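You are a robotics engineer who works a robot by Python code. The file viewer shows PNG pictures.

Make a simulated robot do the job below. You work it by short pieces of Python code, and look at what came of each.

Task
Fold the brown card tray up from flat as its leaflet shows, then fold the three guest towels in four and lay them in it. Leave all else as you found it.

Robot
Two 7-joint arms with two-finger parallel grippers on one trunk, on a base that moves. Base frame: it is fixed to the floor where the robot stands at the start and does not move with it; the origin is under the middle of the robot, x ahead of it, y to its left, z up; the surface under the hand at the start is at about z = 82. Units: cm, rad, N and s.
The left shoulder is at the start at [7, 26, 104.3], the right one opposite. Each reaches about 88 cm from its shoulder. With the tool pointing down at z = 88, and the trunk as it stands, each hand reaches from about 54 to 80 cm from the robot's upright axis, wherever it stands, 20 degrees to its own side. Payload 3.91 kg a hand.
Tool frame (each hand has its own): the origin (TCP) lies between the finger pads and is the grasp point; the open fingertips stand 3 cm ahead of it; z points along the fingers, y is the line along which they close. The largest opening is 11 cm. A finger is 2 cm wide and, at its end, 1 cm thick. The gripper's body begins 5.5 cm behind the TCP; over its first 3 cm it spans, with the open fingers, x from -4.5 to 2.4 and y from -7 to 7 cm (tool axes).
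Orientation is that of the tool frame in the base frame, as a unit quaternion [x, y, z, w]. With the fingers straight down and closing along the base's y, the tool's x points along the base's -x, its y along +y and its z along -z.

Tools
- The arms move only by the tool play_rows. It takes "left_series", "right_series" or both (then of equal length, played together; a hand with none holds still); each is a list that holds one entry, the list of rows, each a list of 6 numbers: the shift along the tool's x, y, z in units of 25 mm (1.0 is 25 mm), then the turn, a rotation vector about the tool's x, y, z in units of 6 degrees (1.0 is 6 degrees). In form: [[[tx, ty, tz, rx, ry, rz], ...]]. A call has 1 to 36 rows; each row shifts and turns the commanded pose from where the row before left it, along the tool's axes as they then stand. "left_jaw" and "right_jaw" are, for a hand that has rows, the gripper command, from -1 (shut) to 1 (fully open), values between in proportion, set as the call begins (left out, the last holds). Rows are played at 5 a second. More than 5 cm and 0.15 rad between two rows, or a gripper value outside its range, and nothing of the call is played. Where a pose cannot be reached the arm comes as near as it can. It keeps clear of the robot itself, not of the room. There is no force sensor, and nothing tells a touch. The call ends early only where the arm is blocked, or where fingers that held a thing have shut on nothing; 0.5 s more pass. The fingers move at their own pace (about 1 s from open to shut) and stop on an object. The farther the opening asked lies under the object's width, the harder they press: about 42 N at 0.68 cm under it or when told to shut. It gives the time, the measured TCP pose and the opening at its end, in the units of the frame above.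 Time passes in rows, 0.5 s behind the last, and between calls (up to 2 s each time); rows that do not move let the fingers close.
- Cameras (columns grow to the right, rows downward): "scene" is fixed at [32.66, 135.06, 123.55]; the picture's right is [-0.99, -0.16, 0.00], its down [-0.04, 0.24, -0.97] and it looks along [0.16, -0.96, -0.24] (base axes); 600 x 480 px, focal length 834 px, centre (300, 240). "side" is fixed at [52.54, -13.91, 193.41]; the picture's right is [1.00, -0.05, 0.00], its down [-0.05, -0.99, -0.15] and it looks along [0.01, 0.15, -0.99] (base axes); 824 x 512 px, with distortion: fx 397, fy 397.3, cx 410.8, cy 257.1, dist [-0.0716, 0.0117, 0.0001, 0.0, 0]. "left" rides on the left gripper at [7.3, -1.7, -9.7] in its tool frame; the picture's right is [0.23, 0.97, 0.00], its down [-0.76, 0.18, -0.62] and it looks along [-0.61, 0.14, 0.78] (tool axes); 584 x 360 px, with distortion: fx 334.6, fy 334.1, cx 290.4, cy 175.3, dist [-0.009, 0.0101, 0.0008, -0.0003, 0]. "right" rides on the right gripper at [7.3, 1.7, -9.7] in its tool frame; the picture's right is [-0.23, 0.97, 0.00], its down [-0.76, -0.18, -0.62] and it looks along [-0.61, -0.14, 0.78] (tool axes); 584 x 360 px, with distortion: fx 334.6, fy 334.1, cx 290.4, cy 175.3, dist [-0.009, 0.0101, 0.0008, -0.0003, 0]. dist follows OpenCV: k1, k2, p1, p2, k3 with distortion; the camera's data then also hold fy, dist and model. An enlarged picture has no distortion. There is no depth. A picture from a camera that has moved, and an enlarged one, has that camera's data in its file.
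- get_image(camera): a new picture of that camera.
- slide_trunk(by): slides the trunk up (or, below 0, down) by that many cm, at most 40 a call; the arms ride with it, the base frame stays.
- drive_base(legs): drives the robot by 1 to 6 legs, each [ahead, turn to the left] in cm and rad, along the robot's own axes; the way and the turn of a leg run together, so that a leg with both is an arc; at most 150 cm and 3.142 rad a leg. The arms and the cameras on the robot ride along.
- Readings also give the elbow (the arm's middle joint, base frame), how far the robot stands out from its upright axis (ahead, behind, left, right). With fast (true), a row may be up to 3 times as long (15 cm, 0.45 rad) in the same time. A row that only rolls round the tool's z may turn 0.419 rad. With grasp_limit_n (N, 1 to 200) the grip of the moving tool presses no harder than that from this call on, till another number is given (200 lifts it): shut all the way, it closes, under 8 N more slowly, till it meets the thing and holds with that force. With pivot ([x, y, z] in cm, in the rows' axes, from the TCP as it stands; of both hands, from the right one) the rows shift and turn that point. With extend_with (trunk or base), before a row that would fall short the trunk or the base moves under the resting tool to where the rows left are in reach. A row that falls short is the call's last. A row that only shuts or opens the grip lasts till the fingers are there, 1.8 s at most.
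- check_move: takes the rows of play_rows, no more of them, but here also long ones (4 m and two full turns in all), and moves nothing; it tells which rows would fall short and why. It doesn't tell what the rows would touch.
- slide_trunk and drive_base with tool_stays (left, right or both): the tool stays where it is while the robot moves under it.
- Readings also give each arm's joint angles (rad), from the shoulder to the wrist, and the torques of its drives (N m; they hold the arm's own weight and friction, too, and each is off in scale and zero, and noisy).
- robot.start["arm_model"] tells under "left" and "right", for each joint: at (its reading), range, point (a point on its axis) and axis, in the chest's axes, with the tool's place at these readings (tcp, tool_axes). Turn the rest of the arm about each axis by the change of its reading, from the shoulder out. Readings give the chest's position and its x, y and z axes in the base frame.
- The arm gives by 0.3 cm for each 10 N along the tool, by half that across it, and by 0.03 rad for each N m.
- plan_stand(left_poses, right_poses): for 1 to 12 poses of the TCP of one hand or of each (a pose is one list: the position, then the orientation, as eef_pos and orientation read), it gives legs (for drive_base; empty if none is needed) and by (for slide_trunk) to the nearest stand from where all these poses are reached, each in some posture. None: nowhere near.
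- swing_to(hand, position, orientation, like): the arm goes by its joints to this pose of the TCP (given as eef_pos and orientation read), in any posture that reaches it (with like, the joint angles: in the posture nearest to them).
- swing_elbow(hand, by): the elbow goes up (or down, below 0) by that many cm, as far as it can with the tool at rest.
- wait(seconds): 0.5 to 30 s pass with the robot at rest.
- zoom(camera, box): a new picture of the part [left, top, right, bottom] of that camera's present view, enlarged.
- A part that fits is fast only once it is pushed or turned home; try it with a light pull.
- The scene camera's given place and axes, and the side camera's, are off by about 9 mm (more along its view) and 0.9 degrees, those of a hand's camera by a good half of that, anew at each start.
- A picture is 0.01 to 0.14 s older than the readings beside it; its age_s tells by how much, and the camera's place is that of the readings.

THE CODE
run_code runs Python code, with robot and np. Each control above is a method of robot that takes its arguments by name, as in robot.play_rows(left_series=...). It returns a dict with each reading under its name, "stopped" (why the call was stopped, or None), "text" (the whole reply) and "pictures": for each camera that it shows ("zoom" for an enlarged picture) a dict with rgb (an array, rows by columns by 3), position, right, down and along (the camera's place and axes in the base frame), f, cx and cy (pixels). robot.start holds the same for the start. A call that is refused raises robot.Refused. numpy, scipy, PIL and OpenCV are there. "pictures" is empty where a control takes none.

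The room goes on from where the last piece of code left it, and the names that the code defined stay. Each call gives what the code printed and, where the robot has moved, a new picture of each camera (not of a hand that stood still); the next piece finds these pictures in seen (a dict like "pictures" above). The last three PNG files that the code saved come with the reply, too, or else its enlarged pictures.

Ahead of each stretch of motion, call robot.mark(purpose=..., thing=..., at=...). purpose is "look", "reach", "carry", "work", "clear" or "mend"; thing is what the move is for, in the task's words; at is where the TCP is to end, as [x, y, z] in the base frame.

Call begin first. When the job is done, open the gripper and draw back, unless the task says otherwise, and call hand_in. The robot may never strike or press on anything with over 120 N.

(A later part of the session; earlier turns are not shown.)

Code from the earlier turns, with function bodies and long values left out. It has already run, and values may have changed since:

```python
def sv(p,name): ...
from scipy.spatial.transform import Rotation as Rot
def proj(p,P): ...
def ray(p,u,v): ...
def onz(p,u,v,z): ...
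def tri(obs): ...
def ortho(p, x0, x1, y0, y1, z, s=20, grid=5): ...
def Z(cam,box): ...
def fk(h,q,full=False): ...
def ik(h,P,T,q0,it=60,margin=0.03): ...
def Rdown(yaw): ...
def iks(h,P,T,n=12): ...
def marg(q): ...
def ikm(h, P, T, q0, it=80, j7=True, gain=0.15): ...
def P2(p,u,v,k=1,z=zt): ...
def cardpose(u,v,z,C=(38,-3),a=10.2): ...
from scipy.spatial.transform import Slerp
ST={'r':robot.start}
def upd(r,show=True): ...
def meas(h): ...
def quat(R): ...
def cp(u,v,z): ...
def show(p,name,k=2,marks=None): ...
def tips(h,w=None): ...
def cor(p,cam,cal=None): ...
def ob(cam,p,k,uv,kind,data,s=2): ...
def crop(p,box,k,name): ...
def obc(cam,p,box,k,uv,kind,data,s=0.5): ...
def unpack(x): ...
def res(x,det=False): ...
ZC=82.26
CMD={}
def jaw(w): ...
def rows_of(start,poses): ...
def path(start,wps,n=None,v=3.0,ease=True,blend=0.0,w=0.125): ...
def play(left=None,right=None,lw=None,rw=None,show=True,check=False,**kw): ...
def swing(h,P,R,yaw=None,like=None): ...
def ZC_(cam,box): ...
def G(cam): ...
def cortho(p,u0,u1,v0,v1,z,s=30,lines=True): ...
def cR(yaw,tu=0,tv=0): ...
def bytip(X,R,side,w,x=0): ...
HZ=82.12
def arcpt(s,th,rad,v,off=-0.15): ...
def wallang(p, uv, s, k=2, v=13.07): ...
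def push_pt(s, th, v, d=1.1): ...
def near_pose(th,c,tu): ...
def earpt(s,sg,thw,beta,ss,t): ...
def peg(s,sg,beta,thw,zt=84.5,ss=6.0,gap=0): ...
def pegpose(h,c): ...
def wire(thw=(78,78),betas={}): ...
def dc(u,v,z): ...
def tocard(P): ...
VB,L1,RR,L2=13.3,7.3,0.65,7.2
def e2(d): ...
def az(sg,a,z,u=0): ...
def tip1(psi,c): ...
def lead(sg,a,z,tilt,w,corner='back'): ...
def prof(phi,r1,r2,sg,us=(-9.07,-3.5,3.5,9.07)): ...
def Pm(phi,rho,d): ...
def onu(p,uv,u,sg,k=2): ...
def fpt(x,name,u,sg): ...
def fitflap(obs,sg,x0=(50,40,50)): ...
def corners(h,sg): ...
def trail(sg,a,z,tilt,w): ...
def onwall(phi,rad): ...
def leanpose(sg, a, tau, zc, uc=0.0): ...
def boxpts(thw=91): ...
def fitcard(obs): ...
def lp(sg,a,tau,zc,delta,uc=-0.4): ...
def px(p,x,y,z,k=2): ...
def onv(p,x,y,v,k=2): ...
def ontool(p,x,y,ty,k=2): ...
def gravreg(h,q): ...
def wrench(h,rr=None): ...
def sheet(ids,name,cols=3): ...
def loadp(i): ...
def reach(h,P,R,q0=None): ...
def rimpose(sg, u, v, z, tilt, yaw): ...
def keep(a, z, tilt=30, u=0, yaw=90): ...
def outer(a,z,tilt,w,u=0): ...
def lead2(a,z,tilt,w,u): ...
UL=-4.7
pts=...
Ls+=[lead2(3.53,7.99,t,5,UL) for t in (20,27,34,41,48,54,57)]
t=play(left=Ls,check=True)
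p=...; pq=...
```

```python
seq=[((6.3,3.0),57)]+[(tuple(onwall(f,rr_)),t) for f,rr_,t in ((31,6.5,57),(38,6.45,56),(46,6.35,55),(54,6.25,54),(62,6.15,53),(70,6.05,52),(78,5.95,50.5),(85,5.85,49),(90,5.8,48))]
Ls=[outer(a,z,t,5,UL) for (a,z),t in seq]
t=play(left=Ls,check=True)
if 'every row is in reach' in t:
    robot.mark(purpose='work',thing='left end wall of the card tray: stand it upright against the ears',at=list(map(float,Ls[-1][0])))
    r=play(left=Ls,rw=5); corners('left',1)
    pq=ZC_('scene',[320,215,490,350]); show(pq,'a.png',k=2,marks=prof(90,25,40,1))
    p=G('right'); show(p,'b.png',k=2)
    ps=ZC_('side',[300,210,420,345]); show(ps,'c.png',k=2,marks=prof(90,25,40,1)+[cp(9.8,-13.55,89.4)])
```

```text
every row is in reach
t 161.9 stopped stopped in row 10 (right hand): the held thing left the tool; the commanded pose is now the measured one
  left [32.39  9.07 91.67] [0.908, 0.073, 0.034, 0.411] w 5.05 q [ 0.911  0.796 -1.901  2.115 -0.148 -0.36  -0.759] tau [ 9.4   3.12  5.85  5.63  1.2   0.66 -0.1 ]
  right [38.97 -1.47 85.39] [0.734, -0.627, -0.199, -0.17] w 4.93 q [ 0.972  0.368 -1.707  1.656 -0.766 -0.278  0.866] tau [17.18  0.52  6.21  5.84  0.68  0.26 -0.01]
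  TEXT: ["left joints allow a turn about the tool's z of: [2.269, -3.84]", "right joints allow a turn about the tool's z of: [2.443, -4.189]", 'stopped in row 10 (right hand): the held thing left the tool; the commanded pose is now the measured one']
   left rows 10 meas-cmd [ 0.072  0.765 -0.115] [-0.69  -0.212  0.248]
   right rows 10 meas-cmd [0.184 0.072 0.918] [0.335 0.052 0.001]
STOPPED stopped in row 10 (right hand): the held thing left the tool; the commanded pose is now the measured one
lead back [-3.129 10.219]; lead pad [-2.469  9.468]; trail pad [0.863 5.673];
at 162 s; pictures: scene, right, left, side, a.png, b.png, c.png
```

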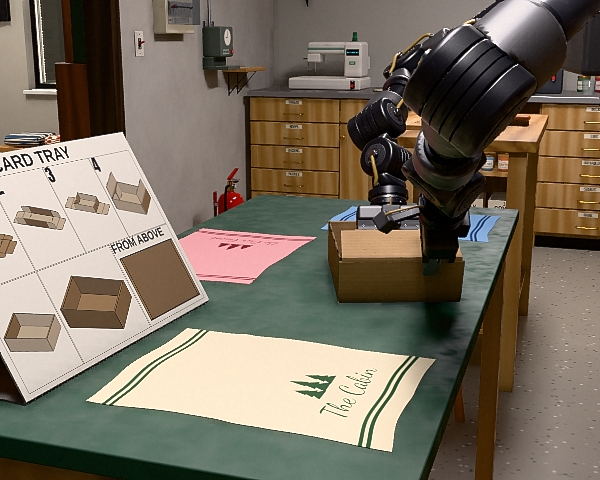

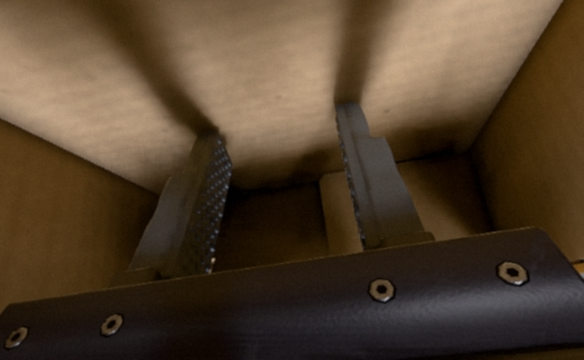

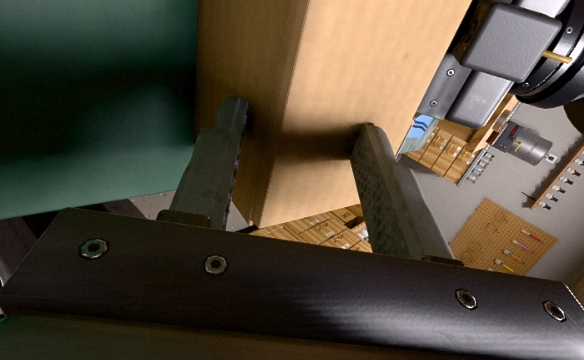

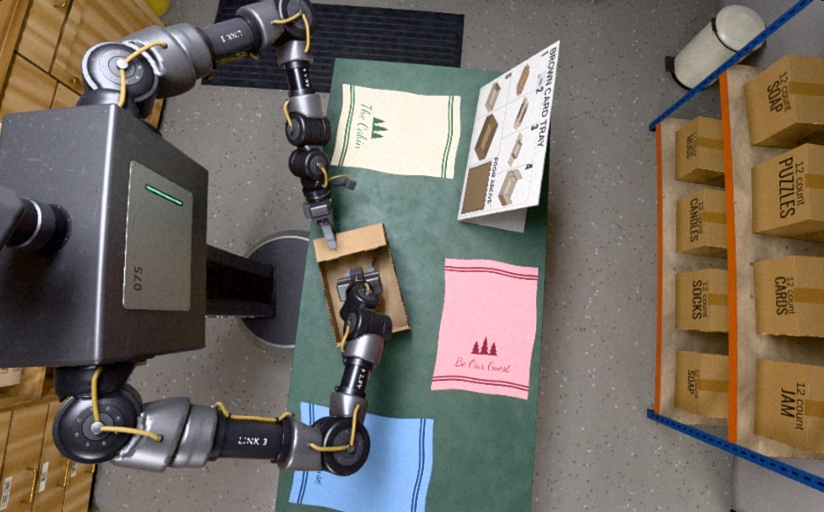

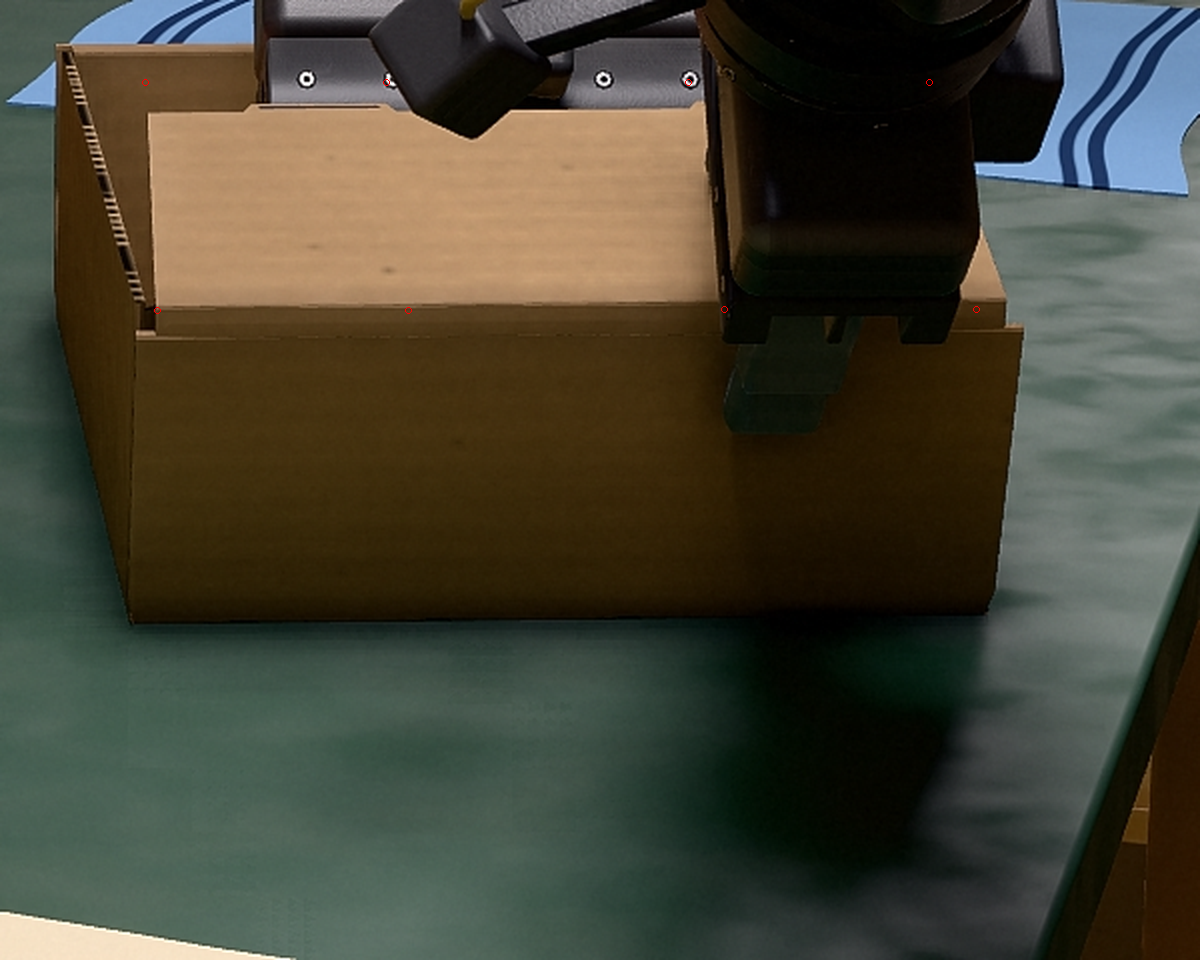

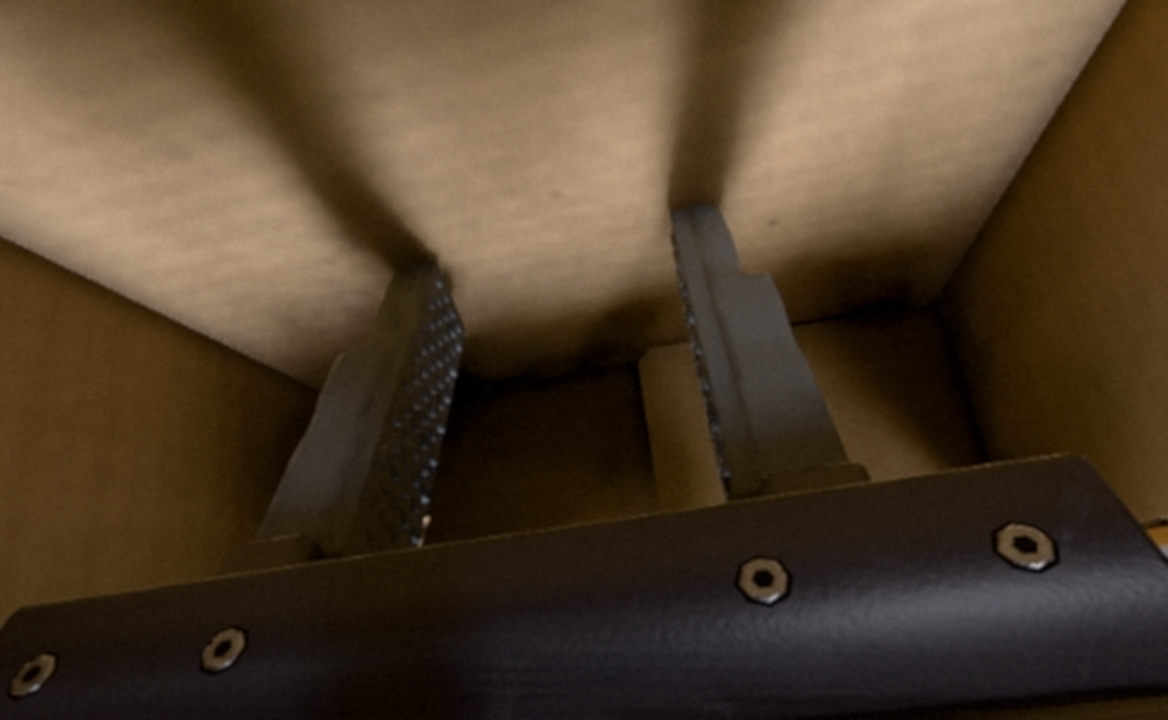

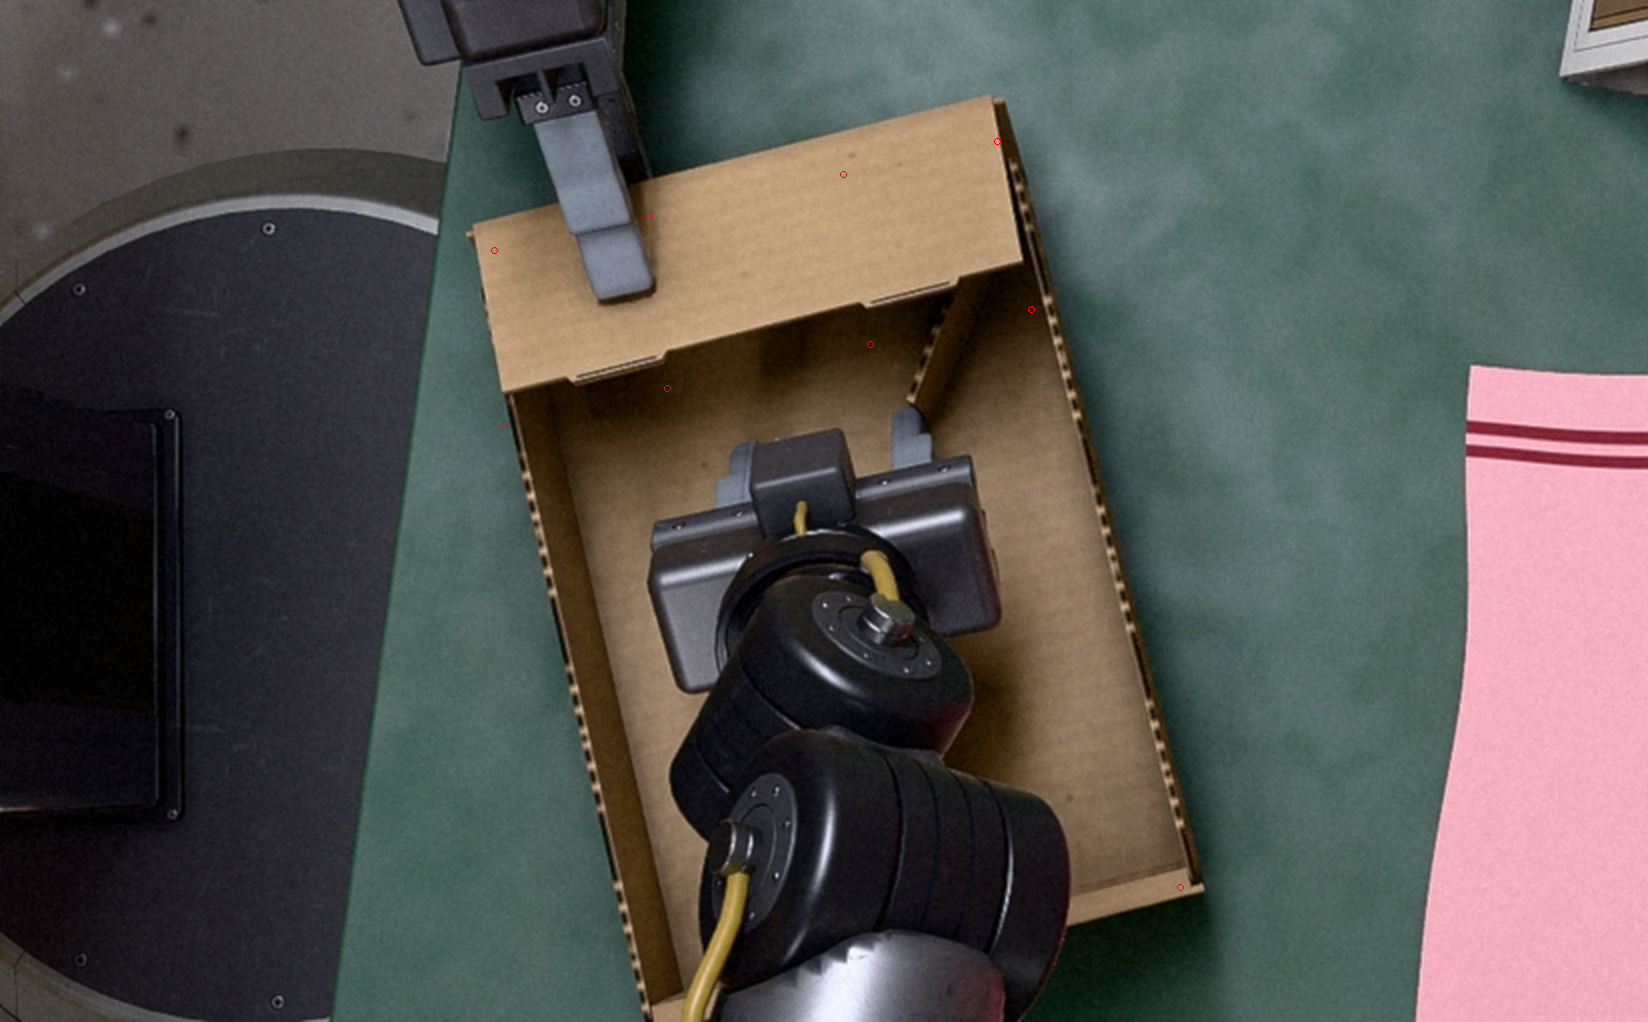

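```python
CMD['left']=meas('left'); CMD['right']=meas('right')
P,R=meas('right'); w=ST['r']['right_width']
mk=[P+R@[x,y,3] for y in (-w/2-1,w/2+1) for x in (-1,1)]
pa=ZC_('side',[350,240,400,280]); show(pa,'a.png',k=2,marks=mk)
pb=ZC_('right',[130,100,400,280]); pb['rgb']=(255*(pb['rgb']/255)**.5).astype(np.uint8); show(pb,'b.png',k=2)
pc=G('right'); pc['rgb']=(255*(pc['rgb']/255)**.5).astype(np.uint8); show(pc,'c.png',k=2)
for X in mk: c=tocard(X); print(c[0],c[1]-VB,c[2]-HZ)
```

```text
3.807991602248702 -7.609077963627339 1.1860129290093937
3.808027452606528 -9.335179688216218 0.17577887935256342
-3.122008396524408 -7.609165135714847 1.1859159464446662
-3.121972546166582 -9.335266860303726 0.17568189678783597
at 162 s; pictures: a.png, b.png, c.png
```

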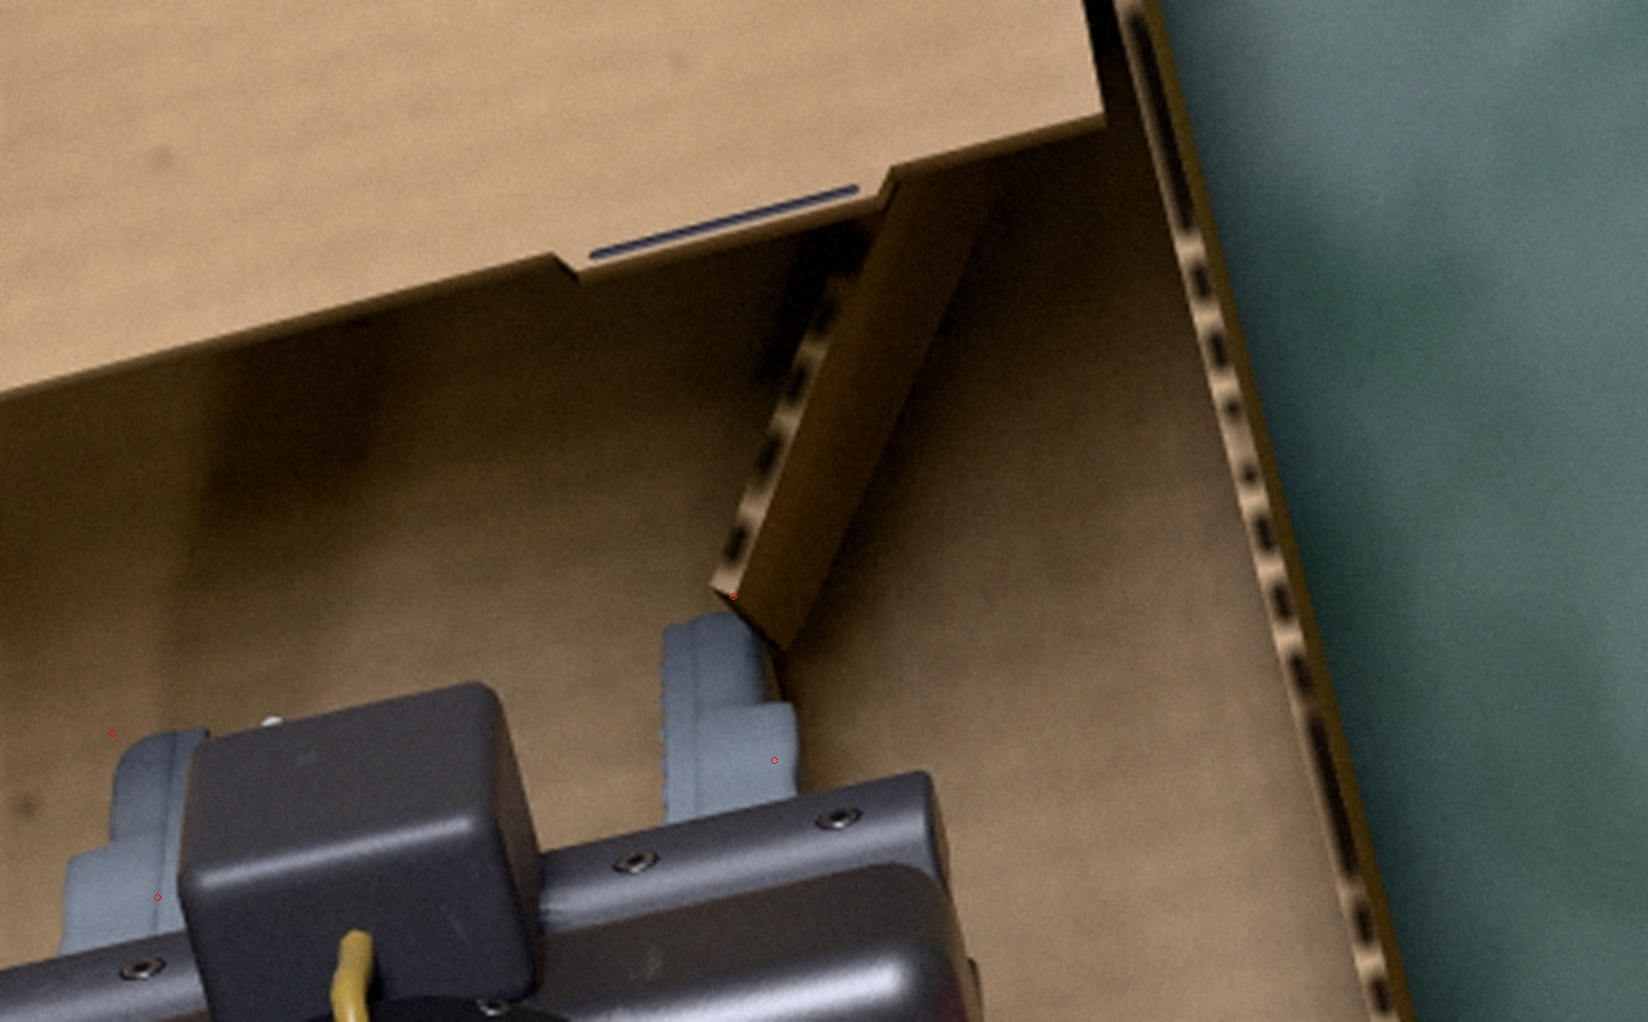

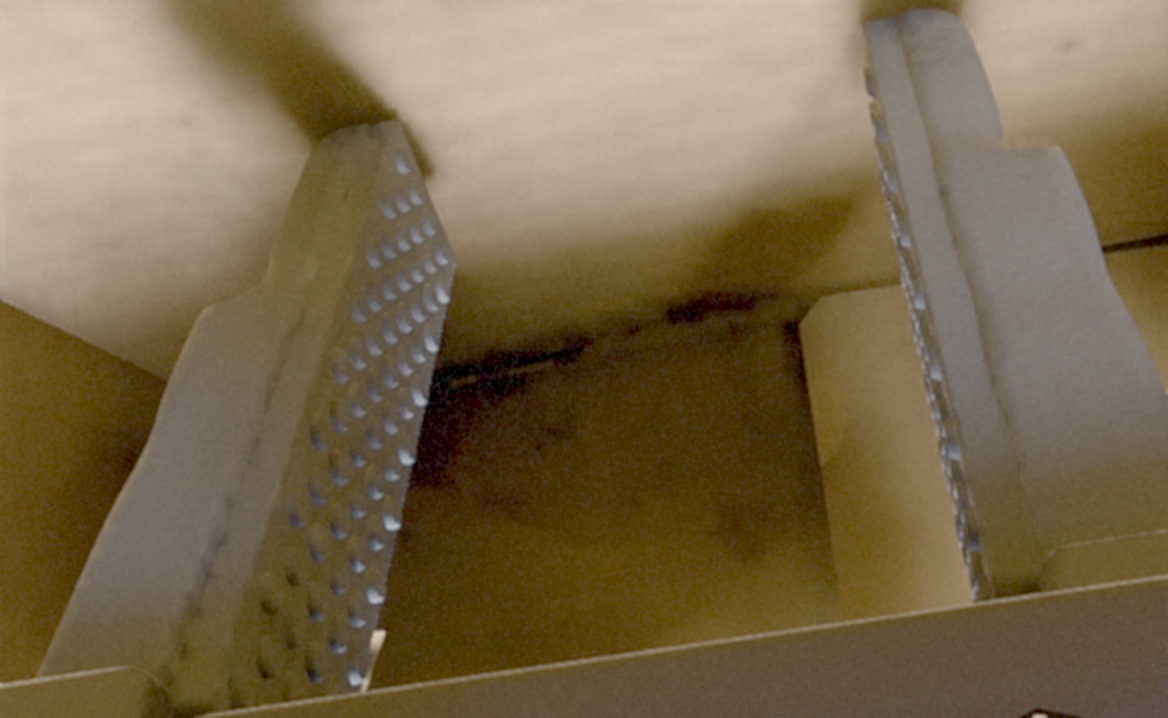

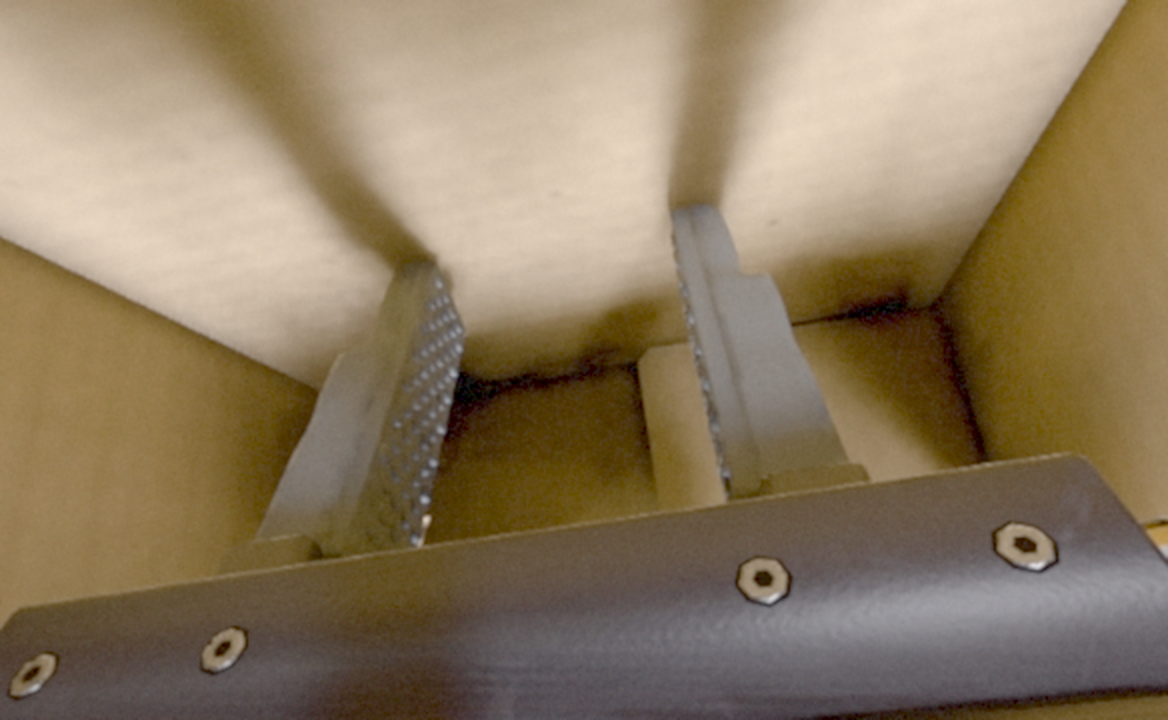

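```python
P,R=CMD['right']
robot.mark(purpose='mend',thing='far left ear of the card tray: let it swing back',at=list(map(float,P)))
r=play(right=[(P-[0,0,.5],R),(P-[0,0,.85],R),(P-[0,0,.85],R)],rw=2.0)
pc=G('right'); pc['rgb']=(255*(pc['rgb']/255)**.5).astype(np.uint8); show(pc,'a.png',k=2)
ps=ZC_('side',[300,210,420,345]); show(ps,'c.png',k=2)
pq=ZC_('scene',[320,215,490,350]); show(pq,'b.png',k=2)
corners('left',1)
```

```text
t 162.7 stopped None
  left [32.26  9.03 91.69] [0.908, 0.072, 0.035, 0.411] w 5.05 q [ 0.908  0.794 -1.901  2.112 -0.145 -0.358 -0.761] tau [ 9.4   3.37  5.25  5.48  0.87  0.49 -0.11]
  right [38.96 -1.48 85.35] [0.734, -0.626, -0.201, -0.172] w 2.17 q [ 0.969  0.37  -1.705  1.646 -0.759 -0.267  0.853] tau [10.67  3.01  1.62  2.13 -0.47 -1.3  -0.02]
  TEXT: ["right joints allow a turn about the tool's z of: [2.443, -4.189]"]
   right rows 3 meas-cmd [-0.01 -0.01  0.81] [0.335 0.005 0.077]
lead back [-3.148 10.24 ]; lead pad [-2.488  9.489]; trail pad [0.843 5.693];
at 163 s; pictures: scene, right, side, a.png, c.png, b.png
```

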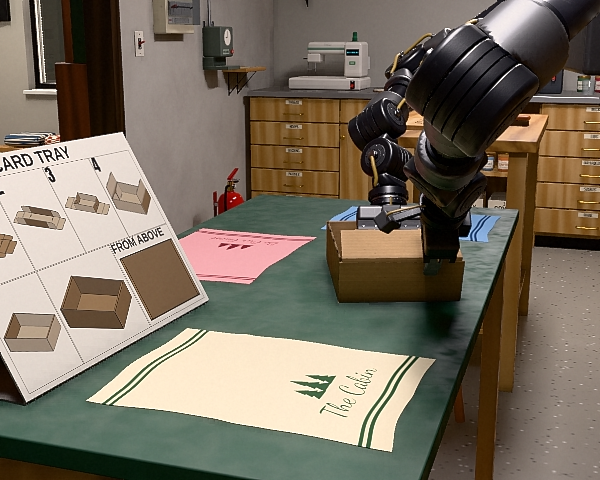

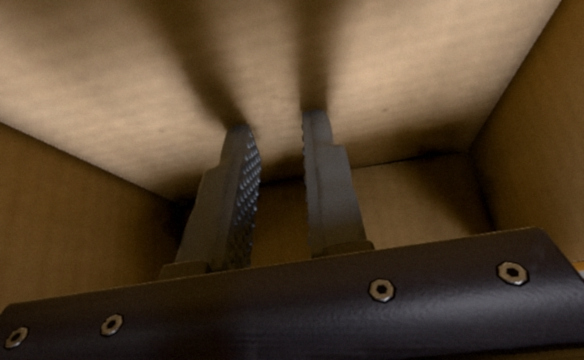

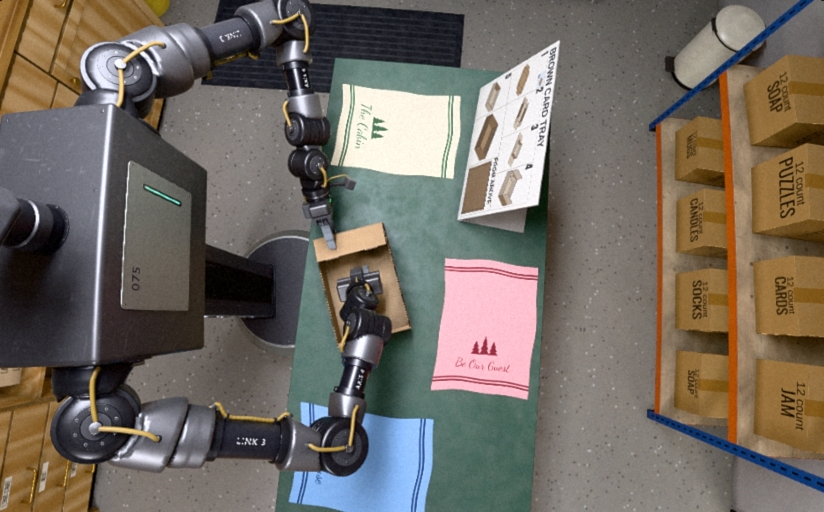

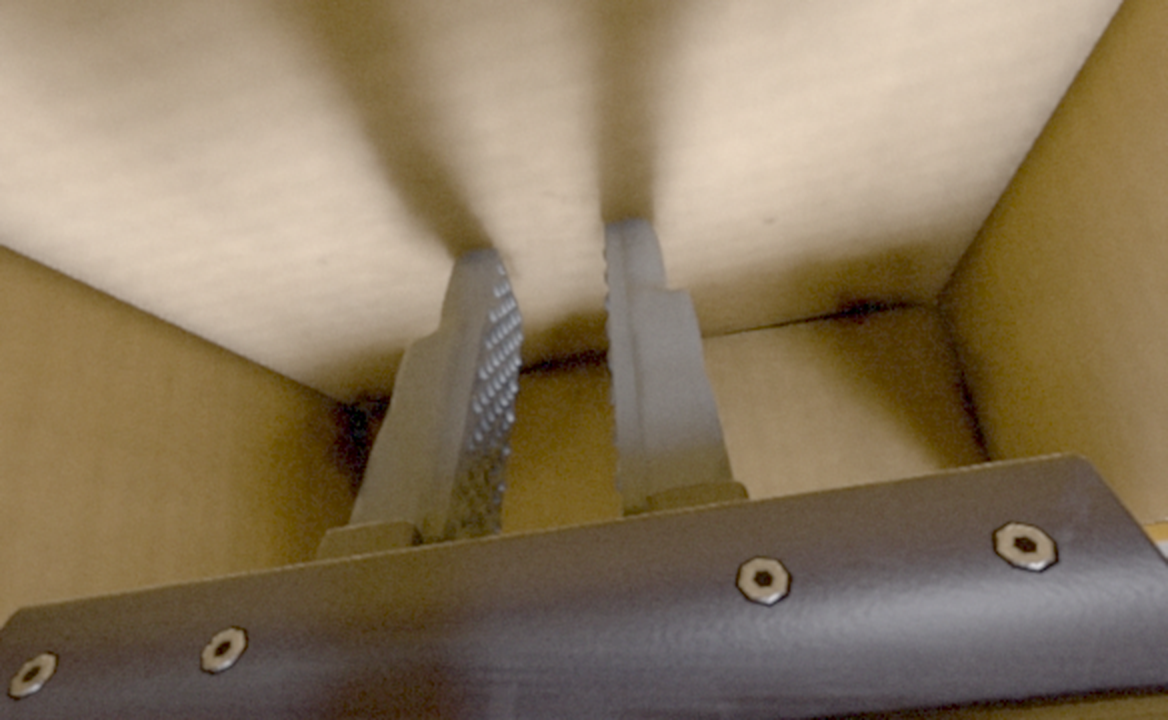

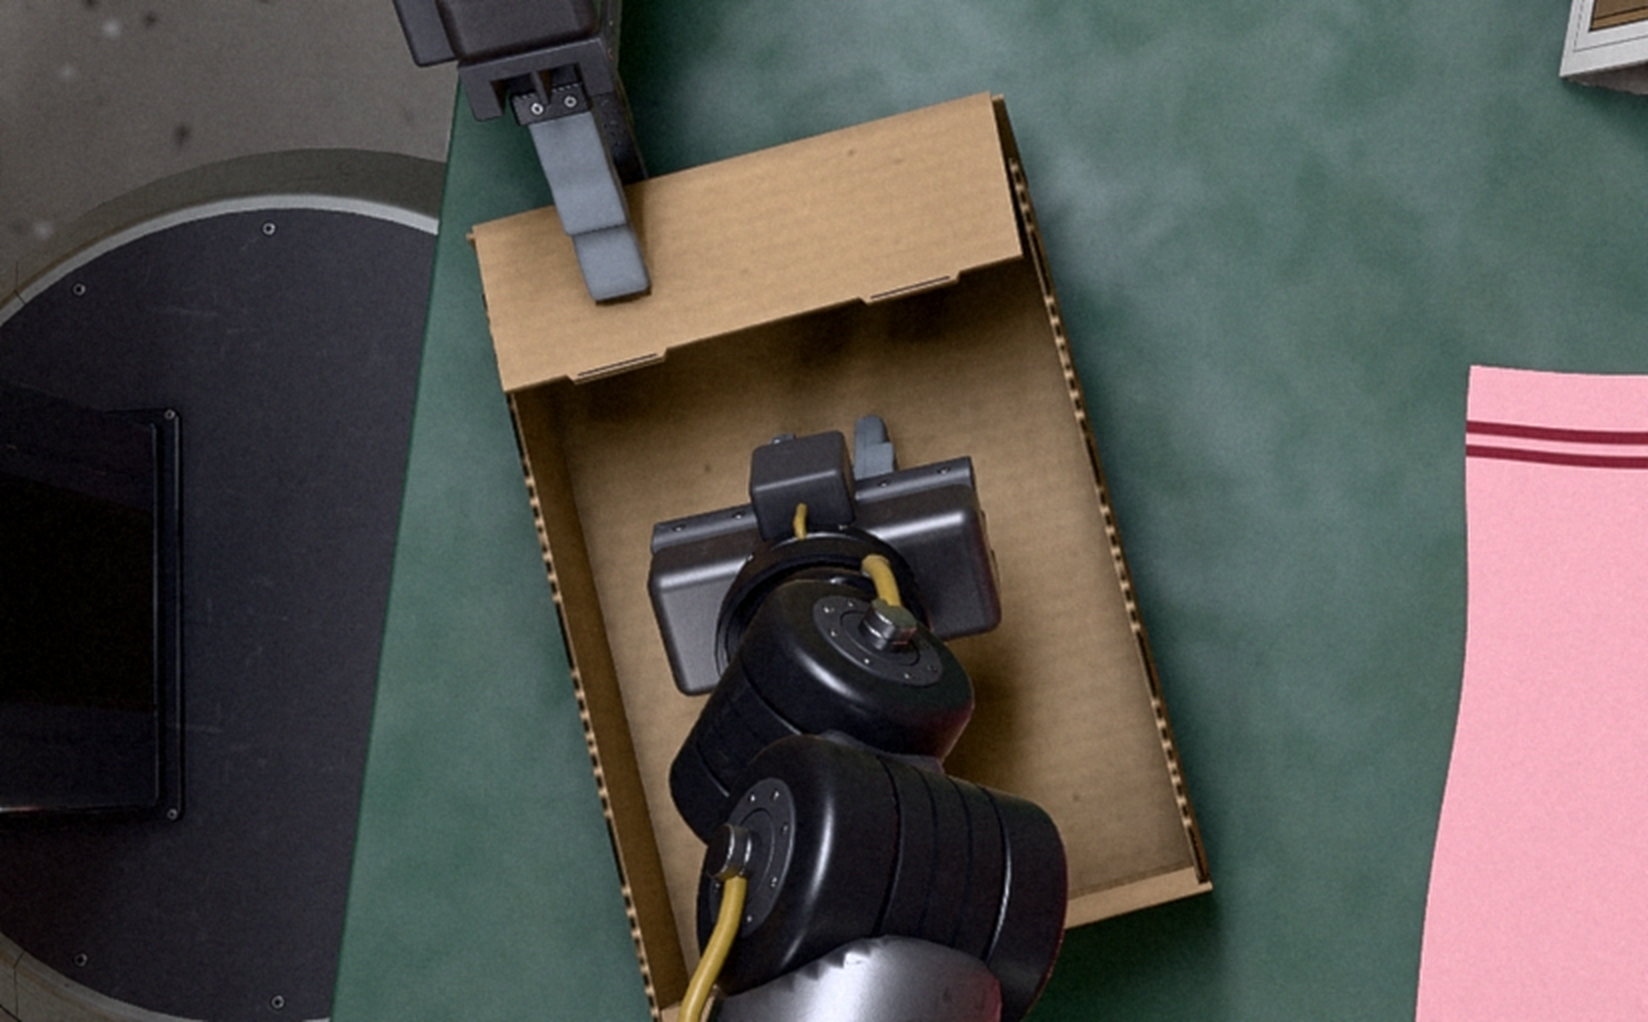

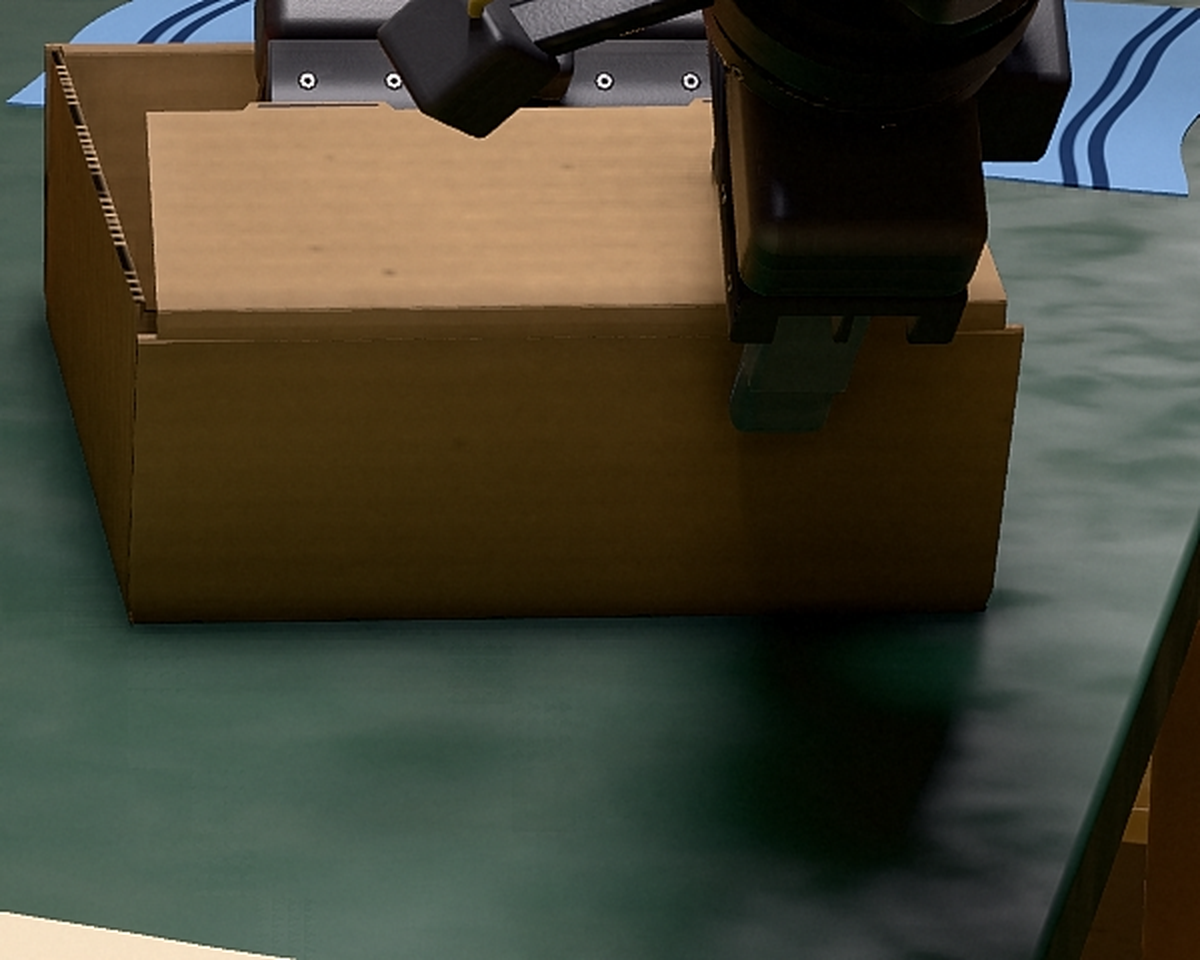

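```python
fitcard([(ps,(1212,888),(9.8,-13.55,89.4)),(ps,(1012,160),(9.6,13.1,89.35)),(pq,(45,44),(9.8,-13.4,89.5)),(pq,(130,623),(9.8,13.4,82.02)),(pq,(988,610),(-9.8,13.4,82.02))])
f=lambda p,x,y:(p,(x+.5)/2-.5,(y+.5)/2-.5)
for n,o in (('outer top far',[f(pq,138,339),f(ps,1003,97)]),('outer top near',[f(pq,1023,328),f(ps,468,236)]),('inner tip far',[f(pq,146,112),f(ps,1021,254)]),('h2 far',[f(pq,158,310),f(ps,989,93)])):
    X,e=tri(o); c=tocard(X); print(n,c[0],c[1]-VB,c[2]-HZ,e)
corners('left',1); print(tocard(meas('left')[0]),tocard(meas('right')[0]))
for x,y in ((512,395),(583,700),(655,1000)): print(tocard(px(ps,x,y,89.35)))
for x,y in ((1050,300),(1127,600),(1196,860)): print(tocard(px(ps,x,y,89.35)))
```

```text
[39.719 -5.576 11.592] 0.1406704002925145
outer top far 9.833745929340406 2.0131397234082 7.068657866797224 [0.01, 0.01]
outer top near -9.708774929115972 2.0906121133731137 7.088584595277666 [0.02, 0.02]
inner tip far 9.105162764910082 -4.363790985547377 10.690019047381583 [0.01, 0.01]
h2 far 9.404430008610554 2.112767506613096 7.747722890515291 [0.0, 0.0]
lead back [-2.069 10.24 ]; lead pad [-1.41   9.489]; trail pad [1.918 5.693]; 
[-4.372 15.807 91.69 ] [ 0.08   4.165 85.35 ]
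[-9.454  9.421 89.35 ]
[-9.505 -1.573 89.35 ]
[ -9.483 -12.087  89.35 ]
[ 9.605  7.755 89.35 ]
[ 9.511 -3.145 89.35 ]
[  9.506 -12.353  89.35 ]
at 163 s; pictures: none, as the robot has not moved
```

```python
UL=-4.5
seq=[((1.25,5.75),48),((.55,5.8),46),((.2,5.8),41),((.2,5.8),34),((.2,5.8),27),((.2,5.8),20),((.2,5.7),13),((.2,5.4),7),((.2,4.8),3),((.2,4.2),.5),((.2,3.8),0)]
Ls=[outer(a,z,t,5,UL) for (a,z),t in seq]
Ls[0]=(Ls[0][0],Slerp([0,1],Rot.from_matrix([CMD['left'][1],Ls[0][1]]))(.6).as_matrix())
t=play(left=Ls,check=True)
if 'every row is in reach' in t:
    robot.mark(purpose='work',thing='left inner wall of the card tray: roll it over the ears',at=list(map(float,Ls[-1][0])))
    r=play(left=Ls); corners('left',1)
    pc=G('right'); pc['rgb']=(255*(pc['rgb']/255)**.6).astype(np.uint8); show(pc,'a.png',k=2)
    p=G('left'); show(p,'b.png',k=2)
    ps=ZC_('side',[300,210,420,345]); show(ps,'c.png',k=2,marks=[cp(9.8,-13.55,89.4),cp(9.8,13.45,89.4),cp(9.6,13.1,89.35)])
```

```text
every row is in reach
t 165.7 stopped None
  left [32.91  4.42 88.99] [0.995, 0.1, 0.003, -0.002] w 4.77 q [ 1.283  0.012 -2.054  1.887 -1.197 -0.424  0.496] tau [13.49 -2.42  8.46  2.27  1.21 -0.47 -0.04]
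  right [38.96 -1.47 85.35] [0.734, -0.626, -0.201, -0.172] w 2.14 q [ 0.969  0.372 -1.703  1.648 -0.761 -0.267  0.855] tau [11.21  1.9   1.45  2.19 -0.38 -1.25  0.06]
  TEXT: ["left joints allow a turn about the tool's z of: [3.665, -2.443]"]
   left rows 11 meas-cmd [-0.19   0.125  0.07 ] [ 0.263 -0.319 -0.113]
lead back [-5.515  3.859]; lead pad [-4.515  3.862]; trail pad [0.255 3.878];
at 166 s; pictures: scene, left, side, a.png, b.png, c.png
```

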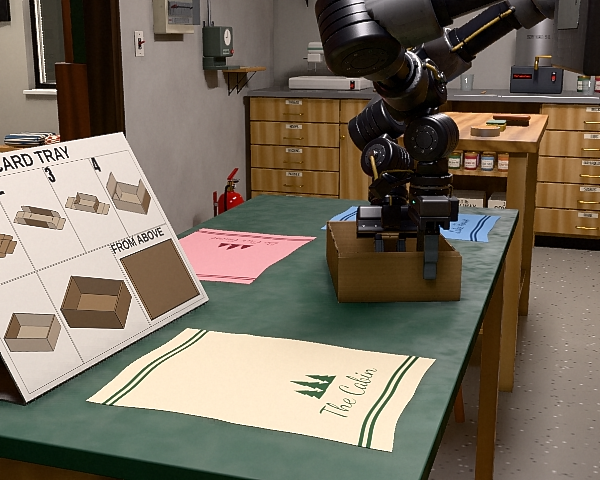

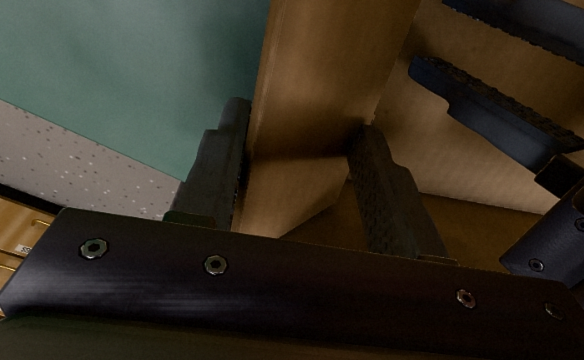

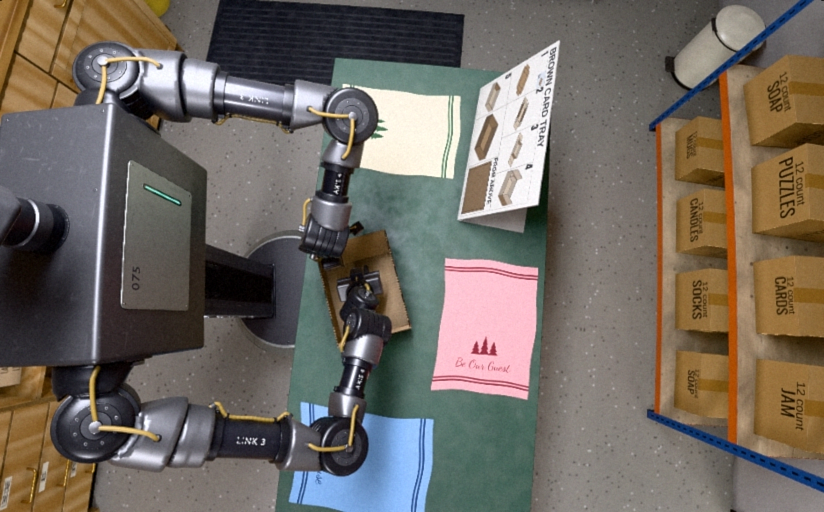

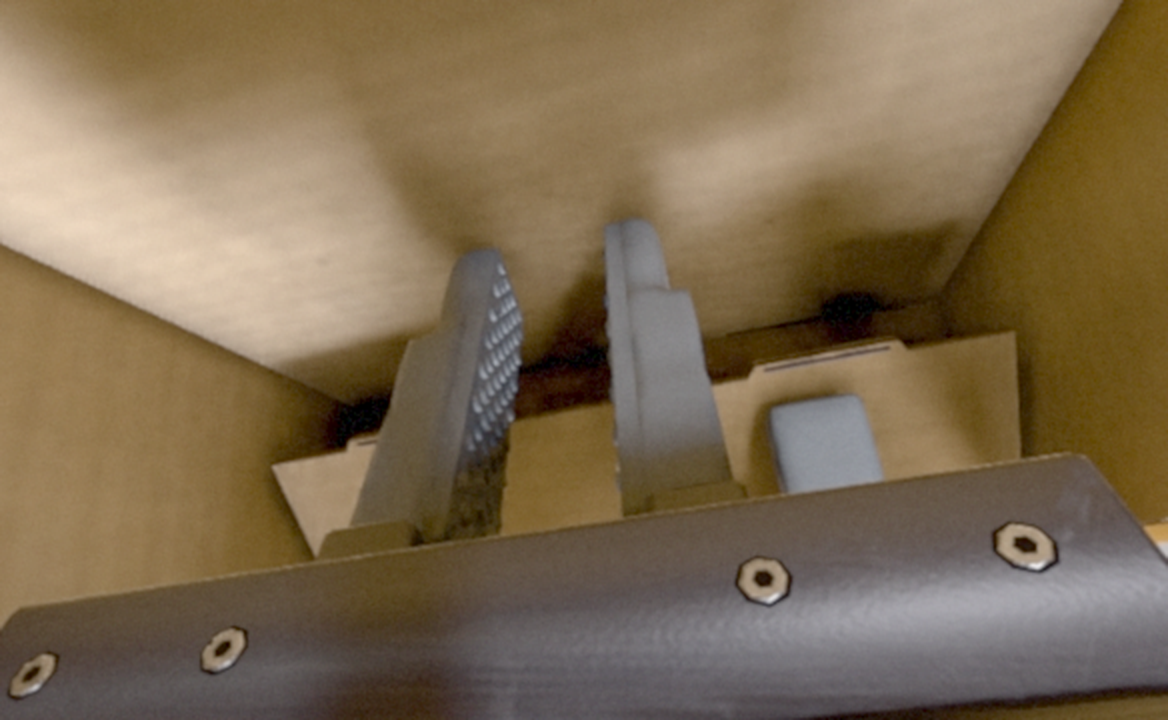

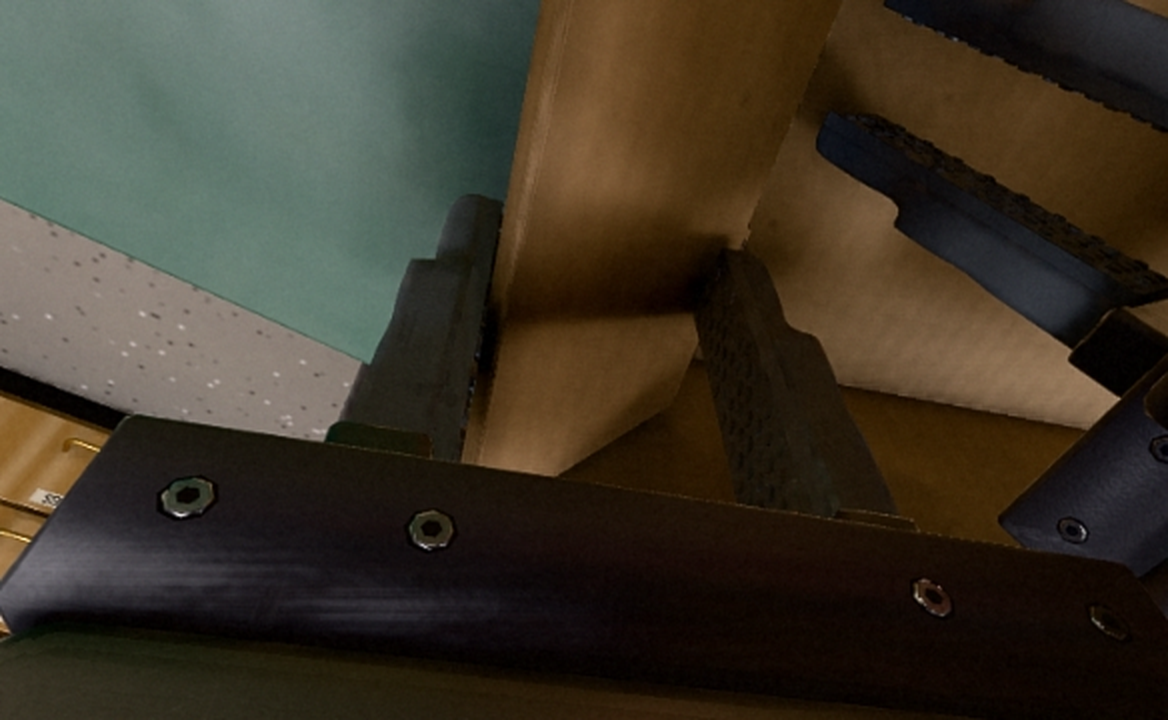

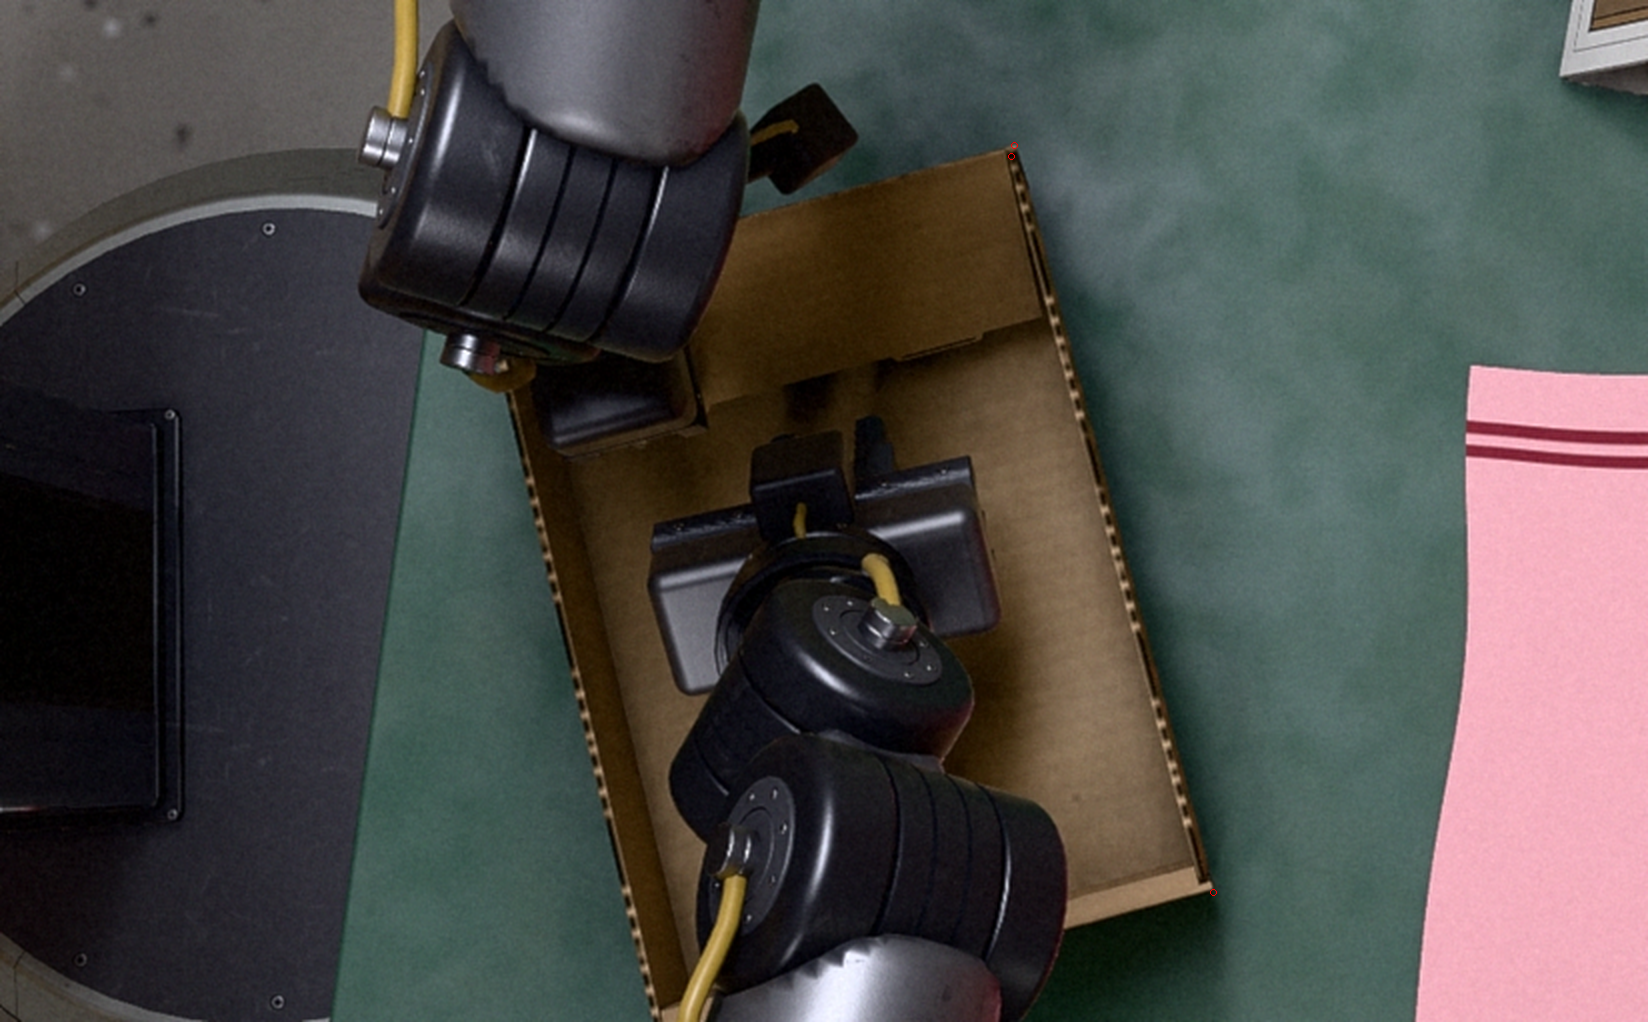

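```python
Ls=[lp(1,a,0,z+3,d,UL) for a,z,d in ((-1.8,3.55,.2),(-1.3,3.1,.7),(-.8,2.5,1.3),(-.45,1.95,2),(-.33,1.55,2.5),(-.33,1.45,2.5))]
robot.mark(purpose='work',thing='left inner wall of the card tray: press it out against the ears',at=list(map(float,Ls[-1][0])))
r=play(left=Ls,lw=0,grasp_limit_n=15); corners('left',1)
pc=ZC_('right',[130,120,520,260]); pc['rgb']=(255*(pc['rgb']/255)**.6).astype(np.uint8); show(pc,'a.png',k=2)
p=G('left'); show(p,'b.png',k=2)
ps=ZC_('side',[345,220,400,265]); ps['rgb']=(255*(ps['rgb']/255)**.6).astype(np.uint8); show(ps,'c.png',k=2,marks=[cp(9.8,13.45,89.4),cp(6.96,12.47,ZC),cp(3.3,12.47,ZC),cp(7.2,12.7,89.75)])
```

```text
t 167.6 stopped stopped in row 5 (left hand): the held thing left the tool; the commanded pose is now the measured one
  left [32.67  5.96 87.04] [0.995, 0.101, 0.001, -0.012] w 2.7 q [ 1.248  0.037 -2.084  1.866 -1.18  -0.45   0.459] tau [13.28 -0.88  6.59  1.54  0.   -0.24 -0.04]
  right [39.01 -1.39 85.38] [0.733, -0.626, -0.204, -0.174] w 2.05 q [ 0.967  0.374 -1.7    1.653 -0.759 -0.267  0.853] tau [17.53  0.97  6.1   5.57  0.79  0.08  0.01]
  TEXT: ["left joints allow a turn about the tool's z of: [3.665, -2.618]", 'stopped in row 5 (left hand): the held thing left the tool; the commanded pose is now the measured one']
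   left rows 6 meas-cmd [-0.035 -0.265  0.47 ] [-1.07  -0.477 -0.005]
STOPPED stopped in row 5 (left hand): the held thing left the tool; the commanded pose is now the measured one
lead back [-2.861  1.865]; lead pad [-1.862  1.889]; trail pad [0.838 1.953];
at 168 s; pictures: scene, left, side, a.png, b.png, c.png
```

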